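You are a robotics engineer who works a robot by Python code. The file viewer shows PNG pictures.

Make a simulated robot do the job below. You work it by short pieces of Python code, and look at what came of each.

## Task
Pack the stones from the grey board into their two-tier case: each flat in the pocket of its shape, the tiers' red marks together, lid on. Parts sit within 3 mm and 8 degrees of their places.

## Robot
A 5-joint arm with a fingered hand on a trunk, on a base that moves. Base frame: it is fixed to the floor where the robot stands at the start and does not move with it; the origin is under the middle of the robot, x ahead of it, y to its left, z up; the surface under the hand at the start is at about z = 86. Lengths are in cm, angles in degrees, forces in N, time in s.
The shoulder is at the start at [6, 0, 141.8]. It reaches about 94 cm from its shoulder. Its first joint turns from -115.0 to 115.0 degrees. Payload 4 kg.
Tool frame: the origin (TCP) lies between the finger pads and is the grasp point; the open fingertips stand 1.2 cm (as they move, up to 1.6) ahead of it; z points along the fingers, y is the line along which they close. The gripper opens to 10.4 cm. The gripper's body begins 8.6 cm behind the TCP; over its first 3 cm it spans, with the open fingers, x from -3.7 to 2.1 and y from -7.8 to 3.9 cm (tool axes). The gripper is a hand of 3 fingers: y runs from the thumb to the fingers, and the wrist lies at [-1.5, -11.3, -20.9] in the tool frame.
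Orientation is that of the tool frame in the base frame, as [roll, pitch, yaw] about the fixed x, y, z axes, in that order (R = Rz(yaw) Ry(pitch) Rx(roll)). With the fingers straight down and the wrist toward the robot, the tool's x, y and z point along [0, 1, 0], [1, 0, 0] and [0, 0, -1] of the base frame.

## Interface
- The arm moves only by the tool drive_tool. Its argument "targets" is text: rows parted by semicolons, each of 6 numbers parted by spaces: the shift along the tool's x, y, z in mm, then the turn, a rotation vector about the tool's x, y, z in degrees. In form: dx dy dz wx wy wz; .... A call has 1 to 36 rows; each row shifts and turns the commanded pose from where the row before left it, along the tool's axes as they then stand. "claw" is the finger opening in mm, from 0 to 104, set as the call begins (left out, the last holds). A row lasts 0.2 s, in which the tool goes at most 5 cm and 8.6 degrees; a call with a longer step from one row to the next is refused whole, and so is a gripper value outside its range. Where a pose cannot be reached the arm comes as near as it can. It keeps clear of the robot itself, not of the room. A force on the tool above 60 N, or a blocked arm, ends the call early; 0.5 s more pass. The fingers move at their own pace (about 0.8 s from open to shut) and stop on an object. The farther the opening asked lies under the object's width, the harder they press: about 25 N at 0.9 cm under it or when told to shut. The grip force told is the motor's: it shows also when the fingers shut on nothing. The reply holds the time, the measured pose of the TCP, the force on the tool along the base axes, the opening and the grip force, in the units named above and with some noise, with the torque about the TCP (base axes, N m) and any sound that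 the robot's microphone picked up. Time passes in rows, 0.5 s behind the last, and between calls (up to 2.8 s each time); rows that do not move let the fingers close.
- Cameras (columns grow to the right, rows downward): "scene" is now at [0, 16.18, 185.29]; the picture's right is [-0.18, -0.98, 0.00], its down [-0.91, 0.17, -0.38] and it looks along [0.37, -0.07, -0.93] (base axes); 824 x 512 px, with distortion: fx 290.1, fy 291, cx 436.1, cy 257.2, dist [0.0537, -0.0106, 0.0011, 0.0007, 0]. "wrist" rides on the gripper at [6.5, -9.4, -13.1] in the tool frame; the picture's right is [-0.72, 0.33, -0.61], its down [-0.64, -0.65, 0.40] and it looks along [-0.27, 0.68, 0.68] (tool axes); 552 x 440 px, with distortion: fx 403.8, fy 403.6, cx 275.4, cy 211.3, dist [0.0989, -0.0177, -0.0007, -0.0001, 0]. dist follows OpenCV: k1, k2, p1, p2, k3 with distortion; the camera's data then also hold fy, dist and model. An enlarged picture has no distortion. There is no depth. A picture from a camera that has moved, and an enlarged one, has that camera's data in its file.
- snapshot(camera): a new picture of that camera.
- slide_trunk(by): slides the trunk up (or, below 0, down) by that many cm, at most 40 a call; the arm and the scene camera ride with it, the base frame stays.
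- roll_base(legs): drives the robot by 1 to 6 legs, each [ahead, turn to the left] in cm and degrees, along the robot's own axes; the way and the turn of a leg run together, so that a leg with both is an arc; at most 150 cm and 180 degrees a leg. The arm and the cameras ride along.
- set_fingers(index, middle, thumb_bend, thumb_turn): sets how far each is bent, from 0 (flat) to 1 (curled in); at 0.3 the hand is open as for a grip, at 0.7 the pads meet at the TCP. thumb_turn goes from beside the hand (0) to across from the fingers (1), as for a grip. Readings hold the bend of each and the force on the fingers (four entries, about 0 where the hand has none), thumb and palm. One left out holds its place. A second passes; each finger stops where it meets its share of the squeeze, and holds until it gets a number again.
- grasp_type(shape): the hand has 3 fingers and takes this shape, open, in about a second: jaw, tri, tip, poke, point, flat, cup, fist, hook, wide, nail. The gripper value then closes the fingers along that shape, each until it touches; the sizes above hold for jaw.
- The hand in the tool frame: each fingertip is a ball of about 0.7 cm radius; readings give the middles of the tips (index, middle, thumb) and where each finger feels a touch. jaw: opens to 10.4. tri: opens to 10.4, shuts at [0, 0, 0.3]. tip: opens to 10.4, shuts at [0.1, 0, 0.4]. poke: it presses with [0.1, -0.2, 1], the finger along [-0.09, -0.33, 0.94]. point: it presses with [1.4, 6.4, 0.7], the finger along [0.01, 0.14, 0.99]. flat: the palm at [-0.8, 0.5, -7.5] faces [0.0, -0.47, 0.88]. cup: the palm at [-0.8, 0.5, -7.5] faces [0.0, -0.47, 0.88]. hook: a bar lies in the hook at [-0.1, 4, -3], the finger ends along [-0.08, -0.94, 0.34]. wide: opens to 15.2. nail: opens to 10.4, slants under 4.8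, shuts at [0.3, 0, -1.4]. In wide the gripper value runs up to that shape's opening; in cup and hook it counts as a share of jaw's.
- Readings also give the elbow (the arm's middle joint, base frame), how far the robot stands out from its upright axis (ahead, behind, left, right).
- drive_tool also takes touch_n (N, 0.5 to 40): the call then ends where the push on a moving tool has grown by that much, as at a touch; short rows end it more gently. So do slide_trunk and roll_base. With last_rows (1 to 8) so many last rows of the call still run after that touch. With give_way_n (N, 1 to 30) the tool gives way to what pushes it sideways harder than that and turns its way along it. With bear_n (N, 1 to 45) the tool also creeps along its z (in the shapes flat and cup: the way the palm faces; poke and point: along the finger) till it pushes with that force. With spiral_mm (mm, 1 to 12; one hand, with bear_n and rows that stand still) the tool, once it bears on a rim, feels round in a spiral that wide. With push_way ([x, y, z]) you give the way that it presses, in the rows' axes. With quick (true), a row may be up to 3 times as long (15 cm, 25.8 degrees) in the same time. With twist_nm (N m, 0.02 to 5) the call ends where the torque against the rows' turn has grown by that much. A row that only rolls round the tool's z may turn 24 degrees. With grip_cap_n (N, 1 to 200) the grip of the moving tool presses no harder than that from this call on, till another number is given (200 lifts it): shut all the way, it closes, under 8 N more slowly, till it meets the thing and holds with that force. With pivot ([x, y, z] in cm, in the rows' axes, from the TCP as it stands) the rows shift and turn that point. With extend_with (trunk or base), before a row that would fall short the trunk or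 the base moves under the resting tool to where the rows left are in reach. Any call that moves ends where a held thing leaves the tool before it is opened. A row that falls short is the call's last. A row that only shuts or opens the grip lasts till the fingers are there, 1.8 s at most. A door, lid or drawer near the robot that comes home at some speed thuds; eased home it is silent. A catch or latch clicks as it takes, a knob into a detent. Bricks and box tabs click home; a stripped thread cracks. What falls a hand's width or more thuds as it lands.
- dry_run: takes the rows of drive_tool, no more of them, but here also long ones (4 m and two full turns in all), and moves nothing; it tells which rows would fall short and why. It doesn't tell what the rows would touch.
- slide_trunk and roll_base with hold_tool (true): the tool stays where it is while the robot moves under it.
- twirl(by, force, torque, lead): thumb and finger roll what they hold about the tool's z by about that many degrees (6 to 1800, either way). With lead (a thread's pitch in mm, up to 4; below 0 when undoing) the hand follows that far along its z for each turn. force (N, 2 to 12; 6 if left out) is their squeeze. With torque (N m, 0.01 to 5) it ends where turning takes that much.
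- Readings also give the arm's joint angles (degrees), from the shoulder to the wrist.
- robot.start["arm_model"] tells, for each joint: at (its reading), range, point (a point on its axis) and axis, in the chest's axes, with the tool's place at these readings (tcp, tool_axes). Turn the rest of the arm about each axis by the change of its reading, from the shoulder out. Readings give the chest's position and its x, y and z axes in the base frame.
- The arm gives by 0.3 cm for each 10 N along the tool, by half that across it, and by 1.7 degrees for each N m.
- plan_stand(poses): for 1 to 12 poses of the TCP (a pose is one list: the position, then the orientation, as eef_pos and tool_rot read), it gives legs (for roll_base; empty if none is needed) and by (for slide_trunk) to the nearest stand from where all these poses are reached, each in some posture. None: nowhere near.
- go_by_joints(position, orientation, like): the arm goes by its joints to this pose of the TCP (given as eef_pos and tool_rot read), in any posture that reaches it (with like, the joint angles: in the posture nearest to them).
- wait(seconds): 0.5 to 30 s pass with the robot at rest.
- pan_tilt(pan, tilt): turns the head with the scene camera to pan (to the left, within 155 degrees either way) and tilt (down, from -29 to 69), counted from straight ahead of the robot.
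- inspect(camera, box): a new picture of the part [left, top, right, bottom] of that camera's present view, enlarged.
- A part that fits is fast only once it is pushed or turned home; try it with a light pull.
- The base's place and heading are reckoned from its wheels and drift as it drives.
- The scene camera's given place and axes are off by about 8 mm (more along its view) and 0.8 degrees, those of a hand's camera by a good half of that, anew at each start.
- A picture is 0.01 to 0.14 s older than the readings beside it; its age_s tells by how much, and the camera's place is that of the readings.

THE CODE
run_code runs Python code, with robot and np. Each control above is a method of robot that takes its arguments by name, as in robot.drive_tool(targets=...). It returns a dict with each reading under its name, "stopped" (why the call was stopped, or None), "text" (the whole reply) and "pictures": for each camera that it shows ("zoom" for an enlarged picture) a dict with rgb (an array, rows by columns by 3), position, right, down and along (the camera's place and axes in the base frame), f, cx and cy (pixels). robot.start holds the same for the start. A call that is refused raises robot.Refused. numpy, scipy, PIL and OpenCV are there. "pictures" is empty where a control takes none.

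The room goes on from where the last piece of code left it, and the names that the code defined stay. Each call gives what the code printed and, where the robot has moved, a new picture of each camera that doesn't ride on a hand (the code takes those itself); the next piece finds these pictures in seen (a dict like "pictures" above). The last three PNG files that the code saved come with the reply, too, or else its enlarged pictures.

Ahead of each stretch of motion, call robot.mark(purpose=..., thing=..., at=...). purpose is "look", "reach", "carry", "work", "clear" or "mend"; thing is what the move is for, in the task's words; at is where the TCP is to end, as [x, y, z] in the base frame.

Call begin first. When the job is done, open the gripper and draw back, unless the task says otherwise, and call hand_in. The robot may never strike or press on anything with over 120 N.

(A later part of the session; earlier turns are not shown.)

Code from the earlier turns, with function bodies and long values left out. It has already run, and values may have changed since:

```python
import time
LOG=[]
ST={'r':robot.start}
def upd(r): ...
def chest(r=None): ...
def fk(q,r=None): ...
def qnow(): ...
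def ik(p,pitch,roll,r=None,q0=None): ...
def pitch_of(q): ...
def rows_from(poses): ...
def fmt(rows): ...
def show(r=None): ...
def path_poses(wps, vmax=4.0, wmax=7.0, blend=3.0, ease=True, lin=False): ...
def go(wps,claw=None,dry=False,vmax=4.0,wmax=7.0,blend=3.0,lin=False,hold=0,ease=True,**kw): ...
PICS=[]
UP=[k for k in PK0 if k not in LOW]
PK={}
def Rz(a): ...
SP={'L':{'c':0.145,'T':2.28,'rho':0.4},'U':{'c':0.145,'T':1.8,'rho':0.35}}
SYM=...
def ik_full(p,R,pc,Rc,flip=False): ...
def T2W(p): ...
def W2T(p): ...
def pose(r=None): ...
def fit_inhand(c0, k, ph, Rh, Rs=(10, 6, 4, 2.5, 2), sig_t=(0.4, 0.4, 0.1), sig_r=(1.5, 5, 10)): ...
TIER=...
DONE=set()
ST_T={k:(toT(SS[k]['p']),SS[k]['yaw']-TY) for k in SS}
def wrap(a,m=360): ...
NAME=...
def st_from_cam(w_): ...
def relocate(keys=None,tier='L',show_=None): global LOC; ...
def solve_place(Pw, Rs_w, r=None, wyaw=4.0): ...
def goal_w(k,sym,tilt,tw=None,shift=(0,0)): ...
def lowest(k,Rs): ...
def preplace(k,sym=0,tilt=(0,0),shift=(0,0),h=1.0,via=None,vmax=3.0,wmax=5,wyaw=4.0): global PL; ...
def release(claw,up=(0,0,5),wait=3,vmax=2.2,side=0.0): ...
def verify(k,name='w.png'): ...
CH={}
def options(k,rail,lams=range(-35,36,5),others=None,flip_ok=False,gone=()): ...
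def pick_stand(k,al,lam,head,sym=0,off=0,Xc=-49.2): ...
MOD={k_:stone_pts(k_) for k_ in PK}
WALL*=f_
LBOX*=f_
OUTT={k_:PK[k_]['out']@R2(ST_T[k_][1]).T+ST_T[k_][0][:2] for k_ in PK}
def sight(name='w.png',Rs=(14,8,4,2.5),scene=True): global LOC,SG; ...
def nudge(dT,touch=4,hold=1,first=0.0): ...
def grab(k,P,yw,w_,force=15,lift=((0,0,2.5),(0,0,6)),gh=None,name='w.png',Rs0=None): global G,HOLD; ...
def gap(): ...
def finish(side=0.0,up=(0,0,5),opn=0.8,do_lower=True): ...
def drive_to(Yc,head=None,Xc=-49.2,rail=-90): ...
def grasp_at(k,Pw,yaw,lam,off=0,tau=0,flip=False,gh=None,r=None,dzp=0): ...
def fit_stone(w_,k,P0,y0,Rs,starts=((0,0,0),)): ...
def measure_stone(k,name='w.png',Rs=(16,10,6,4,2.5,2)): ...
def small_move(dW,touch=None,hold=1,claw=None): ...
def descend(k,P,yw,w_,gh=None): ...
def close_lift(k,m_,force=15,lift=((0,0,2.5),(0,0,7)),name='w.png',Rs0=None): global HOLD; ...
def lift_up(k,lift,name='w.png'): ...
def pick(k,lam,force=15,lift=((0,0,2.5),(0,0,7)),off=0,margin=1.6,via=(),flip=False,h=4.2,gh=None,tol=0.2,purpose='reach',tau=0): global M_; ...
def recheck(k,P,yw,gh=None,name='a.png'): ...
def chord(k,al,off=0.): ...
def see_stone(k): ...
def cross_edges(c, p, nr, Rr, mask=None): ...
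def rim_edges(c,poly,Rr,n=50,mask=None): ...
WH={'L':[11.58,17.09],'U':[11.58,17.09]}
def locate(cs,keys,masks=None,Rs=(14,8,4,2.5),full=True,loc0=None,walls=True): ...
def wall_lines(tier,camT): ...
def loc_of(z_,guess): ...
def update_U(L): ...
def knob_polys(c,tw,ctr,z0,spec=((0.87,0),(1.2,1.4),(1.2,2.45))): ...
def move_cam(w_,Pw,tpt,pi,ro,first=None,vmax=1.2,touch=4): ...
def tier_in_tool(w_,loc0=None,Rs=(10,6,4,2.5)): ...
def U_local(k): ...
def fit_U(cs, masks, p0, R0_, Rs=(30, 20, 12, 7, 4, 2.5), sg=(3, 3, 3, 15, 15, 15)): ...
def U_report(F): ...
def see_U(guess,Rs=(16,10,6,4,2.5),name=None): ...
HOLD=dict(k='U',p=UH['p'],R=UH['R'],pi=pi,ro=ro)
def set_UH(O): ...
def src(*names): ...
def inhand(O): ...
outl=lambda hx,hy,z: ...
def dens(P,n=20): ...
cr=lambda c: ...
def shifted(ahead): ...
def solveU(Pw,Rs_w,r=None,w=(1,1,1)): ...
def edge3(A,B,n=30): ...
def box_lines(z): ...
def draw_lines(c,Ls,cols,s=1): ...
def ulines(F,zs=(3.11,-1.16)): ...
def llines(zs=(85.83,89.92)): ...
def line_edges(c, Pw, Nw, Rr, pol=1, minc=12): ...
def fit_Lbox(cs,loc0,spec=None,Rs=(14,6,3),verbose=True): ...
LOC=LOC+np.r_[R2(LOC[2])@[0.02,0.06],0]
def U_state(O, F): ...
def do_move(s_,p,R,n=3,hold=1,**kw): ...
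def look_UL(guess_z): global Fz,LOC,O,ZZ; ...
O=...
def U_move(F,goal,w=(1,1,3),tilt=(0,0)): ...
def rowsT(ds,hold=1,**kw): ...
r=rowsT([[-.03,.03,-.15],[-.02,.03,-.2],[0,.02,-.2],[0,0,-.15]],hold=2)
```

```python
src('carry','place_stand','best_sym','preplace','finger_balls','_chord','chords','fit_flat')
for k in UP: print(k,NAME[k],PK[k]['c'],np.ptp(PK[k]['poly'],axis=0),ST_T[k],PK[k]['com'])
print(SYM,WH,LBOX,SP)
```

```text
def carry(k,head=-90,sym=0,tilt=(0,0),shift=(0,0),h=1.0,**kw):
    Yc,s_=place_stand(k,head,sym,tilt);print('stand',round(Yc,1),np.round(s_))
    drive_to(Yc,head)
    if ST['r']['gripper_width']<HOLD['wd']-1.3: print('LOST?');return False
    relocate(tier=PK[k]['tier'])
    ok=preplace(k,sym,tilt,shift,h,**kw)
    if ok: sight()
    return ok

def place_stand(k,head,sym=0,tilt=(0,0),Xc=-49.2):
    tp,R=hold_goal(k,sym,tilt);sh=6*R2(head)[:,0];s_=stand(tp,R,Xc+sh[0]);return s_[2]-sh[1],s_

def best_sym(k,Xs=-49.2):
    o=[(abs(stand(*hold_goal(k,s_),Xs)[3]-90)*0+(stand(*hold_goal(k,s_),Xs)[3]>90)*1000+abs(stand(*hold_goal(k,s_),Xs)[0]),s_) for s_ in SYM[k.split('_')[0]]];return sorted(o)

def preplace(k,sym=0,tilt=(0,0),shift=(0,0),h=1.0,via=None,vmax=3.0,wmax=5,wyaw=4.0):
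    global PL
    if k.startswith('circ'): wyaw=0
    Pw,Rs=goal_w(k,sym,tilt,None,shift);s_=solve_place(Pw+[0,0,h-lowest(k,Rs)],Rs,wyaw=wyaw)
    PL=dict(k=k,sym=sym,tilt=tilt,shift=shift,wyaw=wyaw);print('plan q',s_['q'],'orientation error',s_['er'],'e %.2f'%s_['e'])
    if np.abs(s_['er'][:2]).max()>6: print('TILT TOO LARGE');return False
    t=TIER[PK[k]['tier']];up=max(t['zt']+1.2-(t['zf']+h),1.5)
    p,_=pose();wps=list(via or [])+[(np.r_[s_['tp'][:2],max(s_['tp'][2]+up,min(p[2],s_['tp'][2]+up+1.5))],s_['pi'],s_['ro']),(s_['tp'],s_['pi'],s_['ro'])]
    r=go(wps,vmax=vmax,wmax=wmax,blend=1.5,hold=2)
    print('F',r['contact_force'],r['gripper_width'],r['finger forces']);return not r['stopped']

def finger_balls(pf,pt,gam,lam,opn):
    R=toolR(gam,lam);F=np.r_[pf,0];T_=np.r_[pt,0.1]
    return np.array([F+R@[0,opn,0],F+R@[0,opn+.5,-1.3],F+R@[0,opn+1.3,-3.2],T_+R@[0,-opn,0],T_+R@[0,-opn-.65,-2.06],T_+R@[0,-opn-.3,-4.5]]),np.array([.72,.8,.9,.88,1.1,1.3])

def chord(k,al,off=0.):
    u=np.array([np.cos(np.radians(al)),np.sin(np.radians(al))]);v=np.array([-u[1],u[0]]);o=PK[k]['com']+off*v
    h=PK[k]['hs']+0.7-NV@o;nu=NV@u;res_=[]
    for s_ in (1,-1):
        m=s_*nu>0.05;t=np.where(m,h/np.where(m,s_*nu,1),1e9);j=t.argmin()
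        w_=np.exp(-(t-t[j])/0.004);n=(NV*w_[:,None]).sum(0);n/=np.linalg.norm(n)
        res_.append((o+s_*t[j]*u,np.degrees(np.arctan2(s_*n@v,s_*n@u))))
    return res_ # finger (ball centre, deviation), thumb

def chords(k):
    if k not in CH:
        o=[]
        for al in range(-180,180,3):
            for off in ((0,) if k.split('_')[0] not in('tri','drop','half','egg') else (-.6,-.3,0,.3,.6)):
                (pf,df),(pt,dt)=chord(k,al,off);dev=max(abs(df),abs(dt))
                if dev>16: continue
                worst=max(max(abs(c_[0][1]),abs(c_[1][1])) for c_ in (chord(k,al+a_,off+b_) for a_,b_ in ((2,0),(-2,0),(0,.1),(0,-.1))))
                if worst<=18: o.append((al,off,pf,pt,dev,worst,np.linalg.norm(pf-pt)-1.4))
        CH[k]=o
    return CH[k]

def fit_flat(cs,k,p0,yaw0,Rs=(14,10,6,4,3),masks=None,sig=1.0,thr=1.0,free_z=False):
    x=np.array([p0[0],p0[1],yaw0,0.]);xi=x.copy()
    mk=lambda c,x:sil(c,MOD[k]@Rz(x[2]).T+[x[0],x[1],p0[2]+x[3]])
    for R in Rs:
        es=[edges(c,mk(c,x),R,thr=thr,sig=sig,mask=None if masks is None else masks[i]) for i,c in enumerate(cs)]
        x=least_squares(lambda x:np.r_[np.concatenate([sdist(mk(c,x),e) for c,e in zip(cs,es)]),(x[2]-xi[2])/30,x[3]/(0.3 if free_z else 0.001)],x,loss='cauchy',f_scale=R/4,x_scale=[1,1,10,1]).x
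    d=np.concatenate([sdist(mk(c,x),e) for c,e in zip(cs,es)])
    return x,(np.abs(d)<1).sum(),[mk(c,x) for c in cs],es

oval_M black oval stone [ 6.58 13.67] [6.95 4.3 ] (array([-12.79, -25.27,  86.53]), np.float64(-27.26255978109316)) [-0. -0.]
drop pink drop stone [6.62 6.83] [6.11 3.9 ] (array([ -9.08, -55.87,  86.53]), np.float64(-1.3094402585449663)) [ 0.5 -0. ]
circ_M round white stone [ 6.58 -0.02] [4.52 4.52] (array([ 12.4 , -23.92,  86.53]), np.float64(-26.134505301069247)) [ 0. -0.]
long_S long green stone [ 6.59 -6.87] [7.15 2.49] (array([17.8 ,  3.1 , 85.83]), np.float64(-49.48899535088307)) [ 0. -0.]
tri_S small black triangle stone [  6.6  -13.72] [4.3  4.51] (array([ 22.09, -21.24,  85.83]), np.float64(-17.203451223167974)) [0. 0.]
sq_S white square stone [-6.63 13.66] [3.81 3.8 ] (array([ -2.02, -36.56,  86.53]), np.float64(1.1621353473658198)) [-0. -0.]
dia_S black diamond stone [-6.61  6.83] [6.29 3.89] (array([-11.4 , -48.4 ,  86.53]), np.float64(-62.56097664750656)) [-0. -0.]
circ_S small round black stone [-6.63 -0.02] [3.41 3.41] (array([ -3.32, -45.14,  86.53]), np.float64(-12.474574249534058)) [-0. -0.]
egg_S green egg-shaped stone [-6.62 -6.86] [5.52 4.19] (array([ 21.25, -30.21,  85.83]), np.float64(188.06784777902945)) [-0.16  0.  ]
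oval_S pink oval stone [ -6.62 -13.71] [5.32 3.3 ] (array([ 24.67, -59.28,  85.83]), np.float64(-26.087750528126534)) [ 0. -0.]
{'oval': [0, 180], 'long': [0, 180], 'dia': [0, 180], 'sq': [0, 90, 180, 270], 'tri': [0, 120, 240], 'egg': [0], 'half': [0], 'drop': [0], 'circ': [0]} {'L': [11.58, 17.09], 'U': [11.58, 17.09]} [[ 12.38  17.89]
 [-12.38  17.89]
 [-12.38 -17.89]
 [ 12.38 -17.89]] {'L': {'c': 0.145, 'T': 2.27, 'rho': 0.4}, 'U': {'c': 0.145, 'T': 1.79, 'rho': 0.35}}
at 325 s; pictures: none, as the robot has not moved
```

```python
TIER['U'].update(c=np.array([0.12,-0.11]),yaw=-0.05,zf=91.11,zt=94.22)
SHAPE='tip';CH.clear()
t0=time.time()
OPT={k:options(k,-90,flip_ok=True,gone=DONE) for k in UP if not k.startswith('circ')}
for k,o in OPT.items():
    print(k);seen_=set()
    for c_,d in o:
        key=(d['ys'],round(d['al']/25),d['pick'][-1]=='F',d['place'][-1]=='F')
        if key in seen_: continue
        seen_.add(key);print('  %.1f'%c_,d)
        if len(seen_)>=5: break
print(time.time()-t0)
```

```text
place': 'psi2 d44 Y17 h-90'}
  6.6 {'ys': -27, 'al': 15, 'off': 0, 'lam': 10, 'dev': (15, 17), 'wd': np.float64(6.4), 'cw': np.float64(-0.2), 'cn': np.float64(4.7), 'cb': np.float64(6.2), 'pick': 'psi-25 d28 Y-2 h-90', 'place': 'psi2 d44 Y17 h-90'}
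drop
  3.1 {'ys': -1, 'al': -63, 'off': 0.3, 'lam': -15, 'dev': (8, 10), 'wd': np.float64(3.6), 'cw': np.float64(2.1), 'cn': np.float64(1.7), 'cb': np.float64(1.2), 'pick': 'psi-45 d42 Y-12 h-90', 'place': 'psi-44 d63 Y63 h-90'}
  3.3 {'ys': -1, 'al': -60, 'off': 0.3, 'lam': -15, 'dev': (9, 11), 'wd': np.float64(3.7), 'cw': np.float64(1.9), 'cn': np.float64(1.7), 'cb': np.float64(1.2), 'pick': 'psi-42 d39 Y-16 h-90', 'place': 'psi-41 d59 Y58 h-90'}
  4.0 {'ys': -1, 'al': 0, 'off': 0, 'lam': -5, 'dev': (0, 8), 'wd': np.float64(5.8), 'cw': np.float64(-0.1), 'cn': np.float64(4.6), 'cb': np.float64(4.7), 'pick': 'psi5 d28 Y-55 h-90', 'place': 'psi6 d44 Y4 h-90'}
  5.3 {'ys': -1, 'al': 63, 'off': -0.3, 'lam': 15, 'dev': (8, 10), 'wd': np.float64(3.6), 'cw': np.float64(2.1), 'cn': np.float64(1.6), 'cb': np.float64(3.1), 'pick': 'psi42 d40 Y-85 h-65', 'place': 'psi44 d62 Y-39 h-55'}
  5.4 {'ys': -1, 'al': 60, 'off': -0.3, 'lam': 15, 'dev': (9, 11), 'wd': np.float64(3.7), 'cw': np.float64(1.9), 'cn': np.float64(1.6), 'cb': np.float64(3.3), 'pick': 'psi39 d38 Y-82 h-65', 'place': 'psi41 d59 Y-34 h-65'}
long_S
  5.3 {'ys': -49, 'al': 87, 'off': 0, 'lam': 35, 'dev': (3, 5), 'wd': np.float64(2.2), 'cw': np.float64(4.2), 'cn': np.float64(2.0), 'cb': np.float64(0.3), 'pick': 'psi0 d51 Y10 h-90', 'place': 'psi49 d63 Y-61 h-55'}
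  6.1 {'ys': -49, 'al': 90, 'off': 0, 'lam': 35, 'dev': (0, 2), 'wd': np.float64(2.2), 'cw': np.float64(4.1), 'cn': np.float64(2.0), 'cb': np.float64(0.3), 'pick': 'psi3 d51 Y7 h-90', 'place': 'psi52 d65 Y-67 h-30'}
  11.6 {'ys': -49, 'al': 0, 'off': 0, 'lam': -10, 'dev': (0, 3), 'wd': np.float64(6.9), 'cw': np.float64(-0.6), 'cn': np.float64(5.0), 'cb': np.float64(0.2), 'pick': 'psi-36 d64 Y50 h-45', 'place': 'psi12 d45 Y-16 h-90'}
  22.2 {'ys': 131, 'al': -180, 'off': 0, 'lam': -10, 'dev': (0, 3), 'wd': np.float64(6.9), 'cw': np.float64(-1.1), 'cn': np.float64(4.9), 'cb': np.float64(0.2), 'pick': 'psi-36 d64 Y50 h-45', 'place': 'psi12 d64 Y-11 h-45 F'}
  23.7 {'ys': 131, 'al': 177, 'off': 0, 'lam': -15, 'dev': (6, 11), 'wd': np.float64(6.8), 'cw': np.float64(-1.1), 'cn': np.float64(4.7), 'cb': np.float64(0.1), 'pick': 'psi-33 d65 Y50 h-90', 'place': 'psi15 d64 Y-15 h-30 F'}
tri_S
  0.5 {'ys': -17, 'al': 0, 'off': 0, 'lam': -5, 'dev': (0, 5), 'wd': np.float64(4.0), 'cw': np.float64(0.6), 'cn': np.float64(5.1), 'cb': np.float64(4.2), 'pick': 'psi-10 d60 Y-3 h-90', 'place': 'psi6 d44 Y-16 h-90'}
  2.5 {'ys': -17, 'al': 15, 'off': 0.3, 'lam': 0, 'dev': (9, 12), 'wd': np.float64(4.1), 'cw': np.float64(0.7), 'cn': np.float64(4.2), 'cb': np.float64(3.8), 'pick': 'psi-2 d59 Y-13 h-90', 'place': 'psi15 d46 Y-23 h-90'}
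  2.6 {'ys': -17, 'al': -15, 'off': -0.3, 'lam': -10, 'dev': (9, 12), 'wd': np.float64(4.1), 'cw': np.float64(0.8), 'cn': np.float64(4.6), 'cb': np.float64(4.7), 'pick': 'psi-19 d62 Y6 h-90', 'place': 'psi-2 d43 Y-8 h-90'}
  2.8 {'ys': -17, 'al': 51, 'off': 0.3, 'lam': 15, 'dev': (6, 7), 'wd': np.float64(4.0), 'cw': np.float64(0.3), 'cn': np.float64(2.4), 'cb': np.float64(4.0), 'pick': 'psi14 d61 Y-33 h-90', 'place': 'psi32 d51 Y-41 h-75'}
  4.8 {'ys': -137, 'al': -180, 'off': 0, 'lam': 15, 'dev': (0, 5), 'wd': np.float64(4.0), 'cw': np.float64(0.7), 'cn': np.float64(5.0), 'cb': np.float64(4.2), 'pick': 'psi23 d64 Y-46 h-75', 'place': 'psi-18 d65 Y6 h-30 F'}
sq_S
  0.8 {'ys': -179, 'al': 0, 'off': 0, 'lam': -10, 'dev': (0, 1), 'wd': np.float64(3.5), 'cw': np.float64(0.6), 'cn': np.float64(4.7), 'cb': np.float64(6.4), 'pick': 'psi14 d60 Y-39 h-90 F', 'place': 'psi12 d32 Y7 h-90'}
  0.9 {'ys': 1, 'al': 0, 'off': 0, 'lam': -5, 'dev': (0, 1), 'wd': np.float64(3.5), 'cw': np.float64(0.6), 'cn': np.float64(4.7), 'cb': np.float64(6.3), 'pick': 'psi7 d36 Y-39 h-90', 'place': 'psi6 d31 Y12 h-90'}
  0.9 {'ys': 1, 'al': -180, 'off': 0, 'lam': -10, 'dev': (0, 1), 'wd': np.float64(3.5), 'cw': np.float64(0.5), 'cn': np.float64(4.7), 'cb': np.float64(6.4), 'pick': 'psi14 d60 Y-39 h-90 F', 'place': 'psi12 d55 Y12 h-90 F'}
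  1.0 {'ys': 1, 'al': 177, 'off': 0, 'lam': -10, 'dev': (2, 3), 'wd': np.float64(3.5), 'cw': np.float64(0.5), 'cn': np.float64(4.6), 'cb': np.float64(6.6), 'pick': 'psi11 d59 Y-37 h-90 F', 'place': 'psi9 d55 Y14 h-90 F'}
  1.0 {'ys': -179, 'al': -180, 'off': 0, 'lam': -10, 'dev': (0, 1), 'wd': np.float64(3.5), 'cw': np.float64(0.5), 'cn': np.float64(4.7), 'cb': np.float64(6.3), 'pick': 'psi14 d37 Y-44 h-90', 'place': 'psi12 d55 Y12 h-90 F'}
dia_S
  1.7 {'ys': 117, 'al': 63, 'off': 0, 'lam': 10, 'dev': (1, 2), 'wd': np.float64(3.5), 'cw': np.float64(2.1), 'cn': np.float64(2.1), 'cb': np.float64(3.4), 'pick': 'psi-12 d50 Y-33 h-90 F', 'place': 'psi50 d49 Y-35 h-55'}
  1.9 {'ys': 117, 'al': 60, 'off': 0, 'lam': 10, 'dev': (3, 5), 'wd': np.float64(3.5), 'cw': np.float64(1.9), 'cn': np.float64(2.2), 'cb': np.float64(3.5), 'pick': 'psi-15 d50 Y-31 h-90 F', 'place': 'psi47 d46 Y-30 h-55'}
  2.0 {'ys': -63, 'al': 60, 'off': 0, 'lam': 15, 'dev': (3, 5), 'wd': np.float64(3.5), 'cw': np.float64(1.8), 'cn': np.float64(2.2), 'cb': np.float64(3.7), 'pick': 'psi-21 d28 Y-27 h-90', 'place': 'psi41 d41 Y-22 h-65'}
  2.2 {'ys': -63, 'al': 63, 'off': 0, 'lam': 20, 'dev': (1, 2), 'wd': np.float64(3.5), 'cw': np.float64(1.8), 'cn': np.float64(2.1), 'cb': np.float64(3.6), 'pick': 'psi-23 d28 Y-25 h-90', 'place': 'psi38 d38 Y-19 h-65'}
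  2.3 {'ys': 117, 'al': -120, 'off': 0, 'lam': 15, 'dev': (3, 5), 'wd': np.float64(3.5), 'cw': np.float64(2.9), 'cn': np.float64(2.1), 'cb': np.float64(3.7), 'pick': 'psi-21 d28 Y-27 h-90', 'place': 'psi41 d63 Y-22 h-55 F'}
egg_S
  1.6 {'ys': -172, 'al': -180, 'off': 0, 'lam': 10, 'dev': (0, 3), 'wd': np.float64(5.2), 'cw': np.float64(0.1), 'cn': np.float64(5.1), 'cb': np.float64(5.4), 'pick': 'psi-4 d59 Y-18 h-90', 'place': 'psi-12 d55 Y9 h-90 F'}
  2.2 {'ys': -172, 'al': 177, 'off': 0, 'lam': 10, 'dev': (4, 7), 'wd': np.float64(5.2), 'cw': np.float64(0.1), 'cn': np.float64(4.9), 'cb': np.float64(5.2), 'pick': 'psi-7 d59 Y-14 h-90', 'place': 'psi-15 d55 Y11 h-90 F'}
  2.8 {'ys': -172, 'al': 162, 'off': -0.3, 'lam': -10, 'dev': (9, 12), 'wd': np.float64(5.1), 'cw': np.float64(0.3), 'cn': np.float64(4.1), 'cb': np.float64(4.6), 'pick': 'psi3 d58 Y-30 h-90', 'place': 'psi-5 d55 Y5 h-90 F'}
  3.0 {'ys': -172, 'al': 126, 'off': 0, 'lam': -20, 'dev': (12, 13), 'wd': np.float64(4.2), 'cw': np.float64(2.2), 'cn': np.float64(2.3), 'cb': np.float64(4.4), 'pick': 'psi-21 d60 Y0 h-90', 'place': 'psi-29 d64 Y26 h-90 F'}
  3.1 {'ys': -172, 'al': -162, 'off': 0.3, 'lam': 10, 'dev': (9, 12), 'wd': np.float64(5.1), 'cw': np.float64(0.3), 'cn': np.float64(3.9), 'cb': np.float64(4.4), 'pick': 'psi13 d60 Y-40 h-90', 'place': 'psi5 d54 Y-4 h-90 F'}
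oval_S
  1.1 {'ys': 154, 'al': -180, 'off': 0, 'lam': -10, 'dev': (0, 3), 'wd': np.float64(5.0), 'cw': np.float64(0.1), 'cn': np.float64(4.7), 'cb': 9, 'pick': 'psi-13 d63 Y-38 h-90', 'place': 'psi12 d55 Y-15 h-90 F'}
  1.4 {'ys': 154, 'al': 177, 'off': 0, 'lam': -10, 'dev': (2, 6), 'wd': np.float64(5.0), 'cw': np.float64(0.1), 'cn': np.float64(4.5), 'cb': 9, 'pick': 'psi-16 d63 Y-34 h-90', 'place': 'psi9 d55 Y-12 h-90 F'}
  3.3 {'ys': -26, 'al': 0, 'off': 0, 'lam': -10, 'dev': (0, 3), 'wd': np.float64(5.0), 'cw': np.float64(-0.2), 'cn': np.float64(4.5), 'cb': 9, 'pick': 'psi-13 d63 Y-38 h-90', 'place': 'psi12 d32 Y-20 h-90'}
  4.6 {'ys': -26, 'al': 15, 'off': 0, 'lam': 0, 'dev': (13, 16), 'wd': np.float64(4.8), 'cw': np.float64(0.0), 'cn': np.float64(4.2), 'cb': 9, 'pick': 'psi-11 d63 Y-40 h-90', 'place': 'psi15 d33 Y-20 h-90'}
  4.7 {'ys': 154, 'al': 162, 'off': 0, 'lam': -20, 'dev': (15, 18), 'wd': np.float64(4.8), 'cw': np.float64(0.4), 'cn': np.float64(3.6), 'cb': 9, 'pick': 'psi-19 d63 Y-30 h-90', 'place': 'psi6 d56 Y-9 h-90 F'}
32.20349311828613
at 325 s; pictures: none, as the robot has not moved
```

```python
SHAPE='jaw';CH.clear()
def hand_balls(opening):
    w=opening/2+0.7;xi=0.6 if SHAPE=='jaw' else 0.1
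    B_=[(xi,w,.4,.72),(xi,w+.5,-.9,.8),(.55,max(w+1.0,3.1) if w<4 else w+.3,-2.8,.9),(.5,3.2+max(0,w-3)*.5,-6,1.0),(0,-w,.3,.88),(0,-w-.65,-1.8,1.1),(.2,-w-.3,-4.2,1.3),(.4,-(w+4.6)/2,-7,1.7),(.4,-5.2,-10,2.0),(-.8,1,-10,2.8),(-.8,-3,-13,3),(7,-10.2,-14,2.6),(-1.5,-8,-17,4)]
    if SHAPE=='jaw': B_+=[(-1.1,w,.45,.72),(-1.1,w+.5,-.9,.8),(-1.2,max(w+1.0,3.1),-2.8,.9)]
    B_+=[(-1.4,3.2,-5.5,1.1)]
    B_=np.array(B_);return B_[:,:3],B_[:,3]
def dbox(P,lo,hi):
    d=np.maximum(np.array(lo)-P,P-np.array(hi));return np.linalg.norm(np.maximum(d,0),axis=1)+np.minimum(d.max(1),0)
OBST={'far':([11.6,-17.95,85],[12.45,17.9,94.22]),'near':([-12.35,-17.95,85],[-11.5,17.9,94.22]),'left':([-12.35,17,85],[12.45,17.9,94.22]),'right':([-12.35,-18,85],[12.45,-17.15,94.22]),'knob':([-1,-1.2,85],[1.2,1,93.6]),'card':([26.8,-57,92.5],[36,-47,96]),'disp':([30.6,-59.5,85],[42,-46.5,95])}
def clearance(p,R,opening,held=None):
    B_,rr=hand_balls(opening);P=W2T(p+B_@R.T)
    if held: S_=W2T(p+(MOD[held][::9]@HOLD['R'].T+HOLD['p'])@R.T);P=np.vstack([P,S_]);rr=np.r_[rr,np.zeros(len(S_))]
    return min((round(float((dbox(P,*b_)-rr).min()),2),n_,int((dbox(P,*b_)-rr).argmin())) for n_,b_ in OBST.items())
def path_clear(wps,opening,held=None,**kw):
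    ps,qs,e=path_poses(wps,1.0,5,kw.get('blend',3),False,kw.get('lin',False));return min(clearance(p,R,opening,held) for p,R in ps[1:]),round(e,2),qs[:,3].max().round(1)
def lower(extra=0.0,touch=3.5):
    k=PL['k'];w_=SG['w'];r_=st_from_cam(w_);Pw,Rs=goal_w(k,PL['sym'],PL['tilt'],SG['L']['tw'],PL['shift']);Pw=Pw-SG['bias']
    s_=solve_place(Pw,Rs,r_,PL['wyaw']);tips=s_['tp']+np.array(w_['state']['fingertips'])@s_['R'].T
    dz=Pw[2]+max(1.0-tips[0,2],1.08-tips[2,2],(0.98-tips[1,2]) if SHAPE=='jaw' else -1e3)+extra;dz=max(dz,-TIER[PK[k]['tier']]['depth']+0.1-lowest(k,Rs))
    d=s_['tp']+[0,0,dz]-SG['p'];p,_=pose();q=qnow();print('move',d,'to depth %.2f'%-dz,'er',s_['er'],'clear',clearance(s_['tp']+[0,0,dz],s_['R'],HOLD['wd']-.2))
    pi0,ro0=pitch_of(q),q[6];h0=SG['sw'][2]+lowest(k,Rs)-Pw[2];wps=[]
    pc_,rc_,_=ik_full(SG['p'],SG['R'],*chest(r_));dpi,dro=wrap(s_['pi']-pc_),wrap(s_['ro']-rc_)
    if h0>0.4: wps.append((p+[d[0],d[1],-(h0-0.4)],pi0+dpi,ro0+dro))
    wps.append((p+d,pi0+dpi,ro0+dro))
    ps,qs,e=path_poses(wps,0.5,2,0.5,True,True);ps[0]=(p,fk(q)[1])
    r=upd(robot.drive_tool(targets=fmt(rows_from(ps)+[np.zeros(6)]),touch_n=touch));print('stop:',r['stopped'] and r['stopped'][:20],'F',r['contact_force'],r['finger forces']);return r
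def approach(k,lam,off=0,tau=0,flip=False,via=(),h=4.2,margin=1.5,vmax=3.8,purpose='reach',wmax=7):
    global G
    G=g=grasp_at(k,T2W(ST_T[k][0]),ST_T[k][1]+LOC[2],lam,off,tau,flip)
    claw=int(min(104,round((g['wd']+margin)*10)));g['claw']=claw
    pre=g['tp']+[0,0,h];p,_=pose();q=qnow();print('at grasp: clear',clearance(g['tp'],g['R'],claw/10),'e %.2f'%g['e'])
    cands=[list(via)] if len(via) else [[]]+[[(np.r_[(p+(pre-p)*f_)[:2],zz],pitch_of(q)+(g['pi']-pitch_of(q))*f_,q[6]+(g['ro']-q[6])*f_)] for f_,zz in ((.6,97.5),(.8,97.5),(1,97.5),(1,99))]
    end=clearance(pre,g['R'],claw/10)[0];st=clearance(*pose(),claw/10)[0]
    for wps in cands:
        cl=path_clear(wps+[(pre,g['pi'],g['ro'])],claw/10,blend=4)
        if cl[0][0]>min(1.5,end-.15,st-.15): break
    else: print('NO CLEAR PATH',cl);raise RuntimeError('path')
    print('path',len(wps),cl)
    robot.mark(purpose=purpose,thing=NAME[k],at=[float(v) for v in g['tp']])
    r=go(wps+[(pre,g['pi'],g['ro'])],claw=claw,blend=4,hold=1,vmax=vmax,wmax=wmax)
    print('al %.0f'%g['al'],g['dev'],'wd %.1f'%g['wd'],g['q'],'F',r['contact_force'],r['gripper_width'])
    return r
LIFT=((0,0,2.5),(0,0,10))
print(pick_stand('tri_S',0,2,-90))
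PL=dict(k='U');NAME['U']='upper tier'
r=release(42,up=(0,0,5.2));look_UL(91.11)
La=locate([O['z']],UP);update_U(La);print(La['x'],La['n'])
```

```text
(np.float64(9.08677619158862), (np.float64(-19.851289379803358), np.float64(63.660048290806735), np.float64(3.086776191588619), np.float64(52.95622329334151)))
F [-0.1, -1.1, 0.3] 4.26 [0.0, 0.0, 0.1, 0.0, 0.1, 0.0]
head: U centre [ 0.11 -0.13 91.1 ] roll(x) pitch(y) yaw [-0.2   0.11 -0.07] (368, 371)
plug corners fl,fr,nl,nr  [[11.53, 16.75, 89.36], [11.49, -17.05, 89.48], [-11.27, 16.78, 89.4], [-11.31, -17.02, 89.52]]
wrist: [ 0.13 -0.06 91.22] [-0.22 -0.17  0.16] (160, 162) in tool [-0.13  0.11  6.4 ] [-1.78 -3.23 -0.43]
L moved [ 0.   -0.01 -0.01]
U centre [ 0.02 -0.16 91.11] roll(x) pitch(y) yaw [-0.21  0.1  -0.06] (871, 876)
plug corners fl,fr,nl,nr  [[11.43, 16.72, 89.37], [11.4, -17.08, 89.5], [-11.37, 16.75, 89.41], [-11.4, -17.05, 89.54]]
U at [ 0.09 -0.1 ] -0.01 z 91.16
[-0.03  0.01  0.04  0.05 -0.08 -0.04] (501, 513)
at 328 s; pictures: scene, e.png
```

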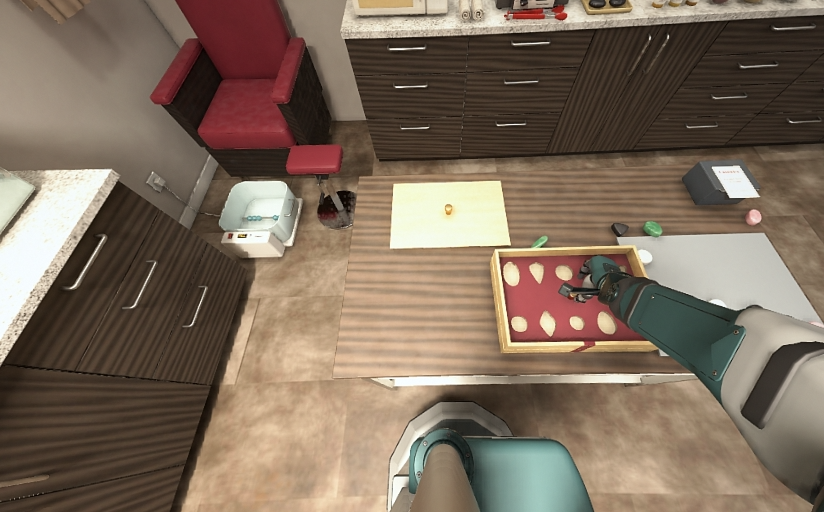

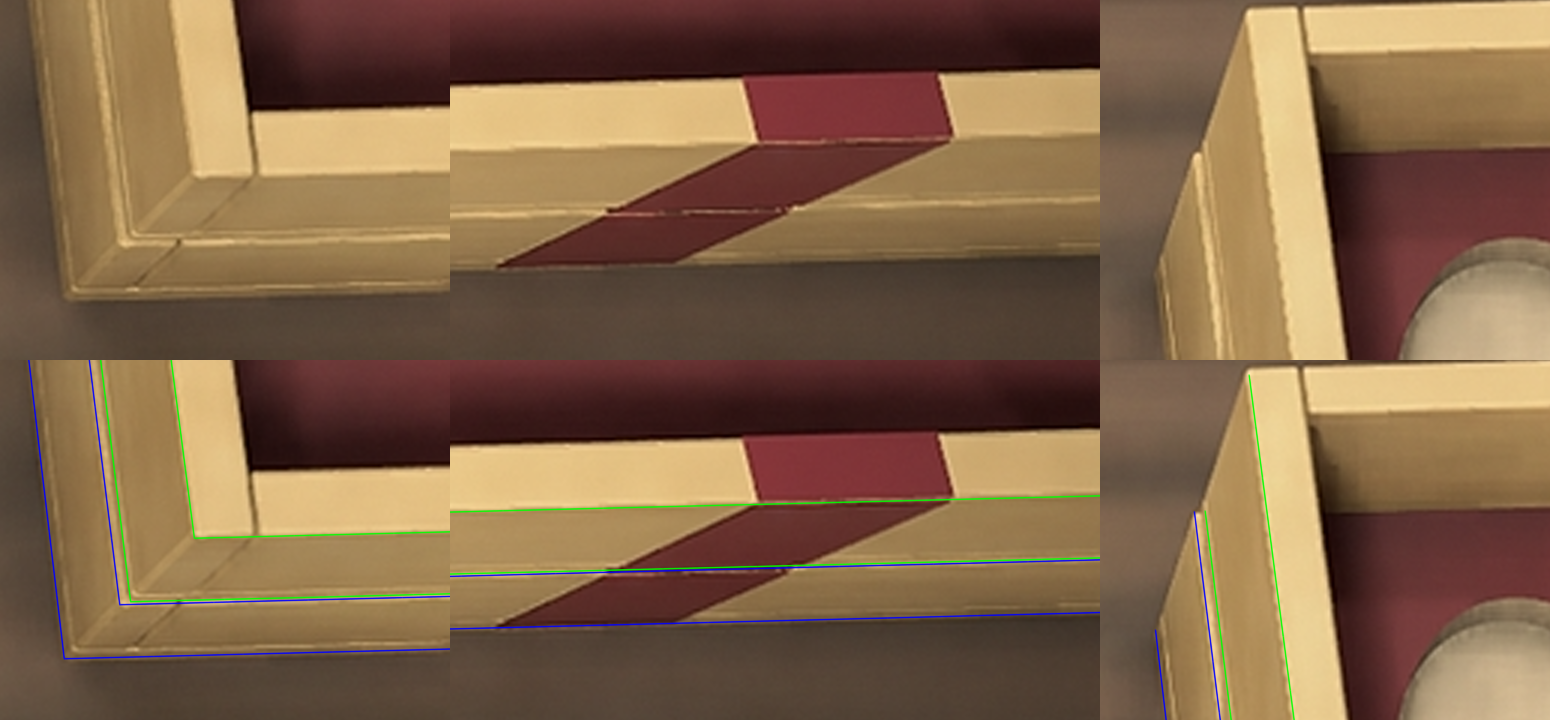

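```python
TIER['U'].update(zf=91.14,zt=94.25)
k='circ_M'
Yc,s_=pick_stand('tri_S',0,0,-90);print(Yc,s_)
robot.mark(purpose='reach',thing=NAME[k],at=[float(v) for v in T2W(ST_T[k][0])+[0,0,1.6]])
drive_to(Yc,-90);relocate(tier='U',show_='loc.png')
for j in ('circ_M','tri_S','egg_S','long_S'): see_stone(j)
g=grasp_at(k,T2W(ST_T[k][0]),ST_T[k][1]+LOC[2],3);print(g['q'],g['gam']-LOC[2],clearance(g['tp'],g['R'],g['wd']+1.5))
```

```text
5.238232513862691 (np.float64(-17.199393566372674), np.float64(62.453814780761086), np.float64(-0.7617674861373089), np.float64(53.002378916286496))
legs [[21.9, 0.2]]
base [-48.96   5.58 -90.69] None [] grip 4.26
relocate [-0.05  0.8   0.28] (603, 660) [-0.02 -0.   -0.01]
robot [-48.93   5.02 -90.98]
head view circ_M [-0.11  0.05  0.  ] 0.4 85
head view tri_S [-0.02  0.02  0.  ] 0.4 85
head view egg_S [ 0.44 -0.09  0.  ] 4.7 42
head view long_S [-0.08  0.03  0.  ] 0.3 59
[-69.55  54.06   0.    88.22   0.     0.62  -4.97] -17.447950950540857 (2.25, 'right', 7)
at 330 s; pictures: scene, loc.png
```

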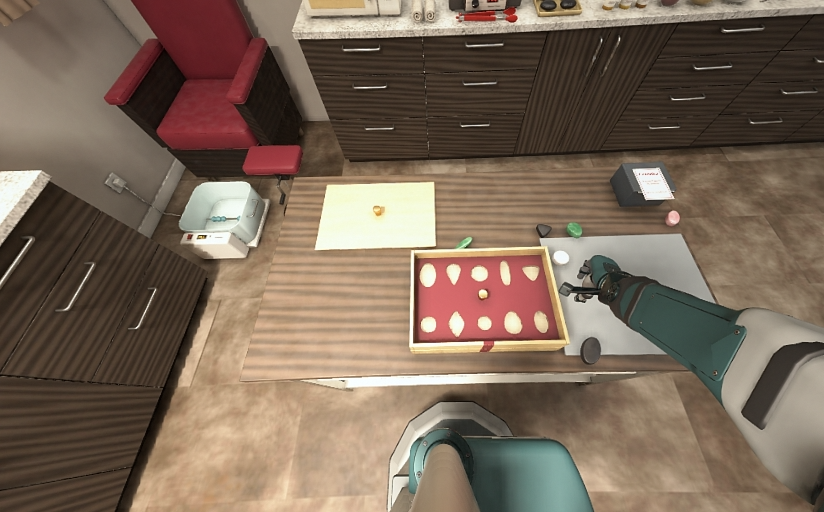

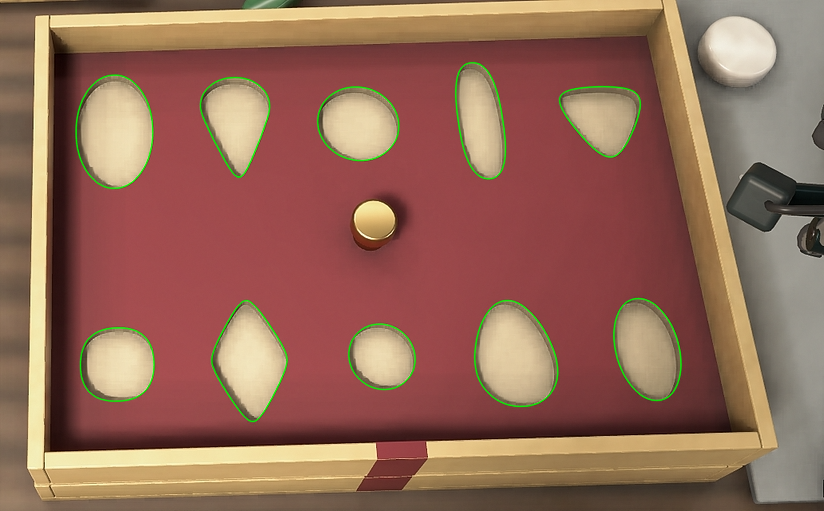

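```python
k='circ_M'
ok=pick(k,3,force=13,lift=((0,0,2.5),(0,0,9.3)),off=-0.06);print(ok)
```

```text
at grasp: clear (2.3, 'right', 7) e 0.00
path 0 ((2.69, 'right', 4), np.float64(0.0), np.float64(116.3))
al 7 (-1, 1) wd 4.2 [-69.5   54.06   0.    88.22   0.     0.62  -4.97] F [-0.2, -0.3, -0.4] 5.63
stone [68.6  -7.69 86.46] moved [ 0.11  0.16 -0.07] yaw -26.4 d -3.4 inliers 72 72
(second look poor) [-0.03 -0.09  0.  ]
second look [0. 0. 0.] 0.0 31 44 al 10.3 to go: across 0.03 along -0.10 up -0.08
closed 3.44 [5.7, 3.6, 0.0, 0.0, 9.5, 0.1] [[0.5, 1.77, 0.43], [-0.87, 1.46, 0.29], [0.02, -2.56, 0.29]] F [0.2, -0.2, 0.0]
shift on closing [ 0.09 -0.06  0.06  0.11 -0.06 -0.65] (47, 60)
shift on lifting [-0.02 -0.12  0.05  0.53 -0.77  0.2 ] (79, 79) 3.31 [8.0, 5.2, 0.0, 0.1, 12.6, 0.1]
True
at 337 s; pictures: scene, a.png, w.png
```

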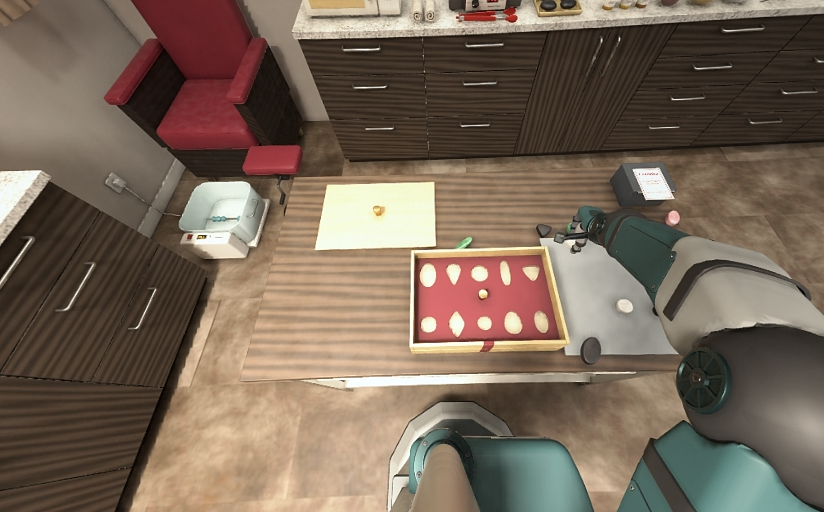

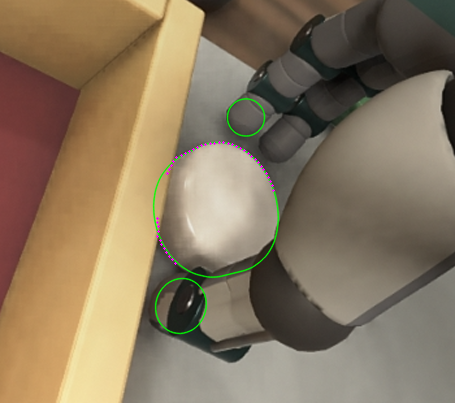

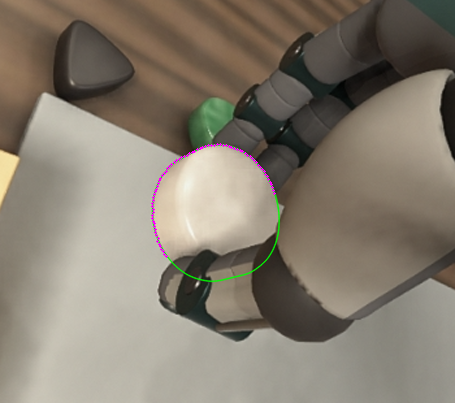

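```python
def preplace(k,sym=0,tilt=(0,0),shift=(0,0),h=1.0,via=None,vmax=3.0,wmax=5,wyaw=4.0,maxtilt=6):
    global PL
    if k.startswith('circ'): wyaw=0
    Pw,Rs=goal_w(k,sym,tilt,None,shift);s_=solve_place(Pw+[0,0,h-lowest(k,Rs)],Rs,wyaw=wyaw)
    PL=dict(k=k,sym=sym,tilt=tilt,shift=shift,wyaw=wyaw);print('plan q',s_['q'],'orientation error',s_['er'],'e %.2f'%s_['e'])
    if np.abs(s_['er'][:2]).max()>maxtilt: print('TILT TOO LARGE');return False
    t=TIER[PK[k]['tier']];p,_=pose();q=qnow();end=(s_['tp'],s_['pi'],s_['ro']);ce=clearance(s_['tp'],s_['R'],HOLD['wd']-.2,k)
    up=max(t['zt']+1.2-(t['zf']+h),1.5);zc=max(s_['tp'][2]+up,min(p[2],s_['tp'][2]+up+1.5))
    mid=lambda f_,z:(np.r_[(p+(s_['tp']-p)*f_)[:2],z],pitch_of(q)+(s_['pi']-pitch_of(q))*f_,q[6]+(s_['ro']-q[6])*f_)
    for wps in ([list(via)+[mid(1,zc)]] if via else [[mid(1,s_['tp'][2]+1.3)],[mid(.6,zc),mid(1,s_['tp'][2]+1.5)],[mid(1,zc)]]):
        cl=path_clear(wps+[end],HOLD['wd']-.2,k,blend=1.5)
        if cl[0][0]>min(1.2,ce[0]-.1): break
    else: print('NO CLEAR PATH',cl,ce);return False
    print('path',len(wps),cl)
    r=go(wps+[end],vmax=vmax,wmax=wmax,blend=1.5,hold=2)
    print('F',r['contact_force'],r['gripper_width'],r['finger forces']);return not r['stopped']
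if preplace(k): sight()
```

```text
plan q [-90.57  36.69   0.   111.56   0.    -4.5   -3.8 ] orientation error [ 0.   -0.   -9.95] e 0.00
path 2 ((0.58, 'far', 14), np.float64(0.0), np.float64(111.6))
F [0.3, -1.0, -1.7] 3.28 [8.0, 5.4, 0.1, 0.0, 12.7, 0.0]
in hand [ 0.03  0.03 -0.   -0.52  1.71  0.43  0.    0.    0.  ] (77, 78)  | tier [ 0.12  0.05  0.05 -0.04  0.03 -0.07] (129, 133)
OFFSET (table axes) [ 0.1  -0.13  0.92] tilt x,y, yaw [ 1.31  0.84 -9.43]
at 340 s; pictures: scene, w.png
```

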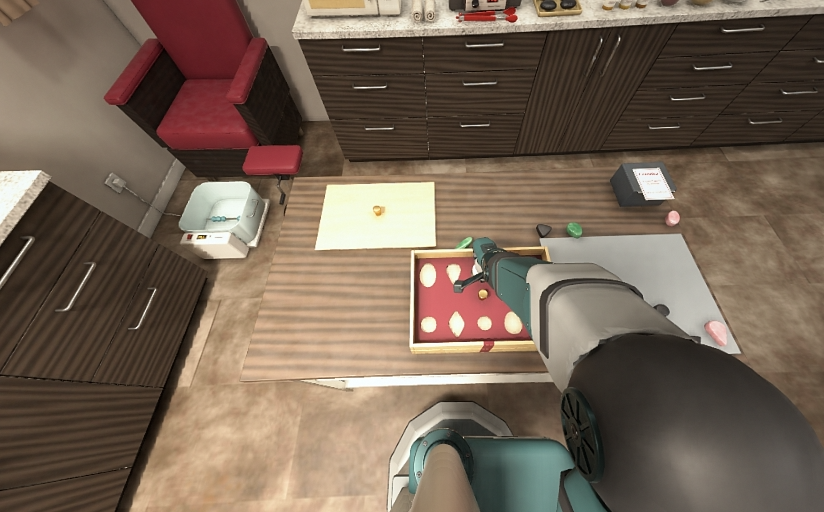

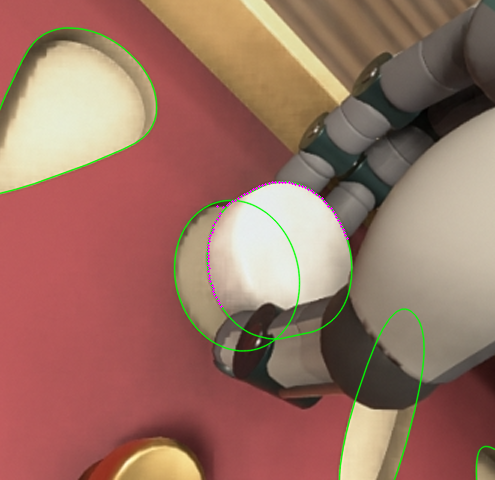

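```python
def finish(f=0.45,t=0.45,up=(0,0,5),do_lower=True,ytol=2.2,mingap=0.045):
    k=PL['k']
    if do_lower: lower();sight(name='a.png')
    print('gap %.2f'%gap())
    if gap()<mingap:
        if np.abs(SG['off'][:2]).max()>0.35 or (abs(SG['er'][2])>ytol and not k.startswith(('circ','sq'))): print('CHECK');return False
        o=SG['off'];nudge([-o[0]+PL['shift'][0],-o[1]+PL['shift'][1],0.0],first=0.03);sight(name='a.png');print('gap %.2f'%gap())
        if gap()<0.01: print('CHECK');return False
    return let_go(f,t,up)
def let_go(f=0.45,t=0.45,up=(0,0,5)):
    k=PL['k'];T=np.array(ST['r']['fingertips']);yf=(max(T[0,1],T[1,1]) if SHAPE=='jaw' else T[0,1])+f;yt=-T[2,1]+t
    ctr=-0.05 if SHAPE=='jaw' else -0.14
    claw=int(round((yf+yt-1.45)*10));side=(yf-yt)/2-ctr;print('tips',T[:,1],'open to',claw,'side %.2f'%side)
    release(claw,side=side,up=up);x=verify(k)
    if abs(x[2])<0.2 and np.abs(x[4:]).max()<3: DONE.add(k);print('DONE',len(DONE));return True
    print('NOT SEATED?');return False
print([(r['gripper_width'],r['fingertips'][0][1],r['fingertips'][2][1]) for r in LOG if r.get('shape')=='tip' and r['grip_force']<0.5][-6:])
finish(up=(0,0,5))
```

```text
[(5.89, 3.61, -3.76), (5.05, 3.18, -3.31), (5.05, 3.18, -3.31), (9.31, 5.43, -5.46), (9.31, 5.43, -5.46), (9.55, 5.41, -5.64)]
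move [-0.14  0.17 -0.96] to depth 0.04 er [-0.    0.   -7.06] clear (0.55, 'far', 14)
stop: stopped in row 5: th F [-0.9, -0.1, -0.9] [8.1, 6.4, 0.0, 0.1, 13.2, 0.1]
in hand [-0.39 -0.28 -0.02  0.33  1.   -0.13  0.    0.    0.  ] (61, 83)  | tier [ 0.    0.05 -0.02 -0.06  0.04 -0.07] (107, 108)
OFFSET (table axes) [-0.37  0.34  0.28] tilt x,y, yaw [ 1.18 -0.22 -7.55]
gap -0.36
CHECK
at 341 s; pictures: scene, a.png
```

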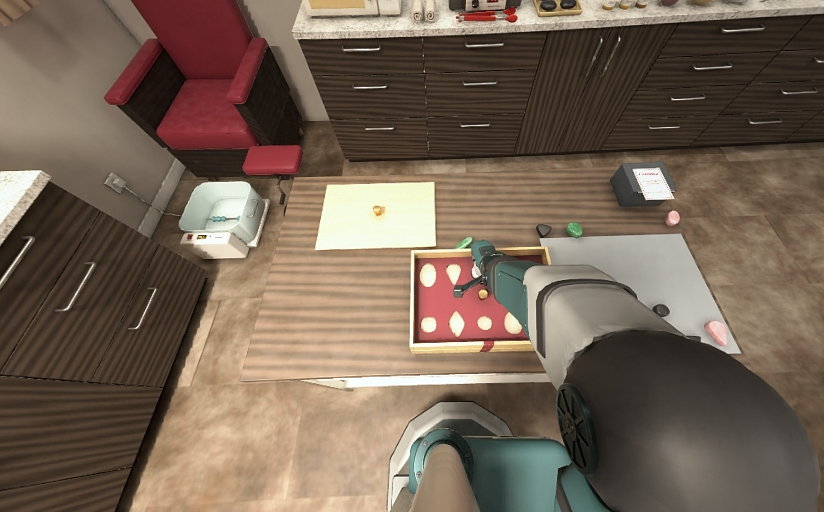

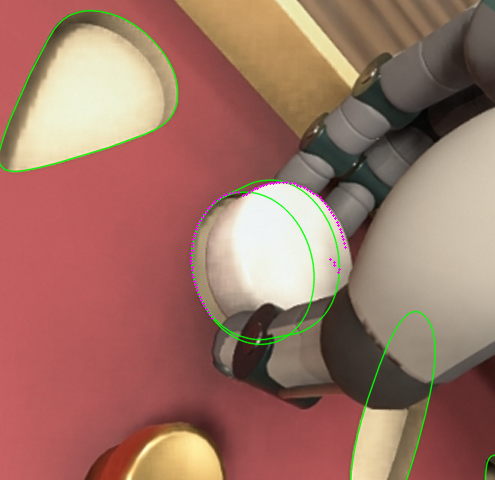

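```python
wr=[c for c in PICS if c['cam']=='wrist' and 'dist' in c]
w_prev=wr[-2];best=None
for d in ([0,0,0],[.39,.28,0],[-.39,.28,0]):
    o=fit_inhand(w_prev,k,HOLD['p']+d,HOLD['R'],sig_t=(.5,.5,.06),sig_r=(1,1.5,5))
    print(o[0][0],o[1],o[4])
    if best is None or o[4][0]>best[4][0]: best=o
HOLD.update(p=best[0][0],R=best[0][1])
_fit_inhand=fit_inhand if '_fit_inhand' not in globals() else _fit_inhand
def fit_inhand(c0,k,ph,Rh,Rs=None,**kw):
    if Rs is not None: return _fit_inhand(c0,k,ph,Rh,Rs=Rs,**kw)
    o=_fit_inhand(c0,k,ph,Rh,Rs=(3,2.5,2),**kw)
    if o[4][0]>=0.9*o[4][1] and o[4][0]>=40: return o
    o2=_fit_inhand(c0,k,ph,Rh,**kw)
    return o2 if o2[4][0]>o[4][0]+3 else o
sight(name='a.png');print('gap',gap());show();print(ST['r'].get('touch'),ST['r']['stopped'])
print('tips over lining',(SG['p']+np.array(ST['r']['fingertips'])@SG['R'].T)[:,2]-SG['Pw'][2],HOLD['p'])
```

```text
[-0.05 -0.28  1.59] [ 0.4   0.29  0.01 -0.25 -0.1   0.31] (78, 78)
[ 0.59 -1.01  1.63] [ 0.14 -0.73 -0.03  0.13 -0.96  0.52] (53, 76)
[-0.04 -0.29  1.57] [ 0.01 -0.01  0.   -0.32 -0.04  0.21] (78, 78)
in hand [ 0.01 -0.02  0.01 -0.23  0.26 -0.06  0.    0.    0.  ] (77, 78)  | tier [ 0.    0.01 -0.03 -0.07  0.02 -0.09] (126, 128)
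OFFSET (table axes) [-0.09 -0.05  0.3 ] tilt x,y, yaw [ 1.26  0.27 -7.26]
gap 0.04078550258994829
stopped stopped in row 5: the force on the tool changed by as much as was asked; the commanded pose now lies on the row's line, as far along as the tool got | time_s 341.1 | eef_pos [61.56, 15.77, 93.03] | tool_rot [-179.8, 3.6, 97.9] | contact_force [-0.9, -0.1, -0.9] | moment [-0.03, -0.01, -0.02] | gripper_width 3.24 | grip_force 13.3 | bend [0.6, 0.61, 0.55, 1.0] | finger forces [8.1, 6.4, 0.0, 0.1, 13.2, 0.1] | fingertips [[0.55, 1.91, 0.43], [-1.18, 1.9, 0.41], [-0.09, -3.03, 0.35]] | joint angles [-90.7, 37.2, 0.0, 112.4, 0.0, -6.6, -6.2] | robot x, y, heading [5.83, 17.99, -88.1] | chest position [5.57, 17.8, 118.03] | stands out [28.6, 28.6, 61.7, 32.6] | 
[[0.37, 1.59, 0.39], [-0.91, 1.45, 0.44], [-0.12, -2.65, 0.28]] stopped in row 5: the force on the tool changed by as much as was asked; the commanded pose now lies on the row's line, as far along as the tool got
tips over lining [1.4  1.53 1.54] [-0.05 -0.31  1.58]
at 341 s; pictures: a.png
```

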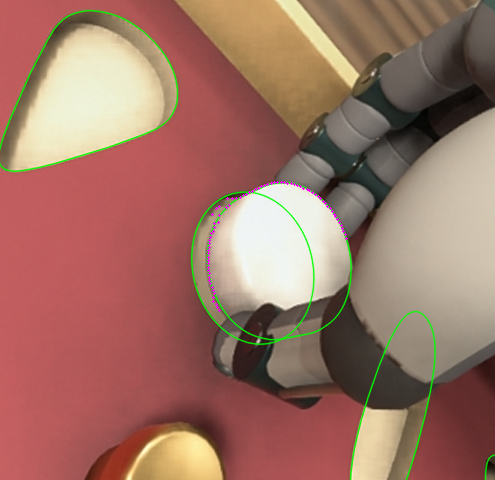

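```python
nudge([0.08,0.04,-0.46],touch=5,first=-0.1);sight(name='a.png')
print('tips over lining',(SG['p']+np.array(ST['r']['fingertips'])@SG['R'].T)[:,2]-SG['Pw'][2])
finish(f=0.45,t=0.4,do_lower=False)
```

```text
stop: stopped in row 2: th F [-2.3, 0.7, 0.1] [7.9, 8.6, 0.0, 0.1, 13.6, 0.0]
in hand [-0.   -0.02  0.01 -0.1   0.2   0.    0.    0.    0.  ] (73, 78)  | tier [-0.03 -0.12  0.02  0.02  0.02 -0.1 ] (125, 126)
OFFSET (table axes) [-0.12 -0.04  0.23] tilt x,y, yaw [ 1.46  0.32 -7.28]
tips over lining [1.33 1.46 1.46]
gap 0.02
stop: None F [-4.7, 0.9, 0.0] [7.1, 11.2, 0.0, 0.1, 13.7, 0.0]
in hand [-0.02 -0.03  0.01 -0.17 -0.25  0.    0.    0.    0.  ] (75, 79)  | tier [ 0.04  0.1   0.01  0.1   0.02 -0.11] (122, 127)
OFFSET (table axes) [-0.09  0.01  0.25] tilt x,y, yaw [ 1.24  0.4  -7.3 ]
gap 0.05
tips [ 1.91  1.83 -3.03] open to 43 side -0.48
F [0.9, 0.0, 0.6] 4.44 [0.0, 0.0, 0.0, 0.0, 0.0, 0.0]
seat circ_M dxyz [-0.15 -0.13  0.2 ] yaw,tilt [ 0.29 -2.75  1.86] (52, 56) [(array([-0.08, -0.02, -0.02,  0.07]), (148, 154))]
DONE 9
at 346 s; pictures: scene, a.png, w.png
```

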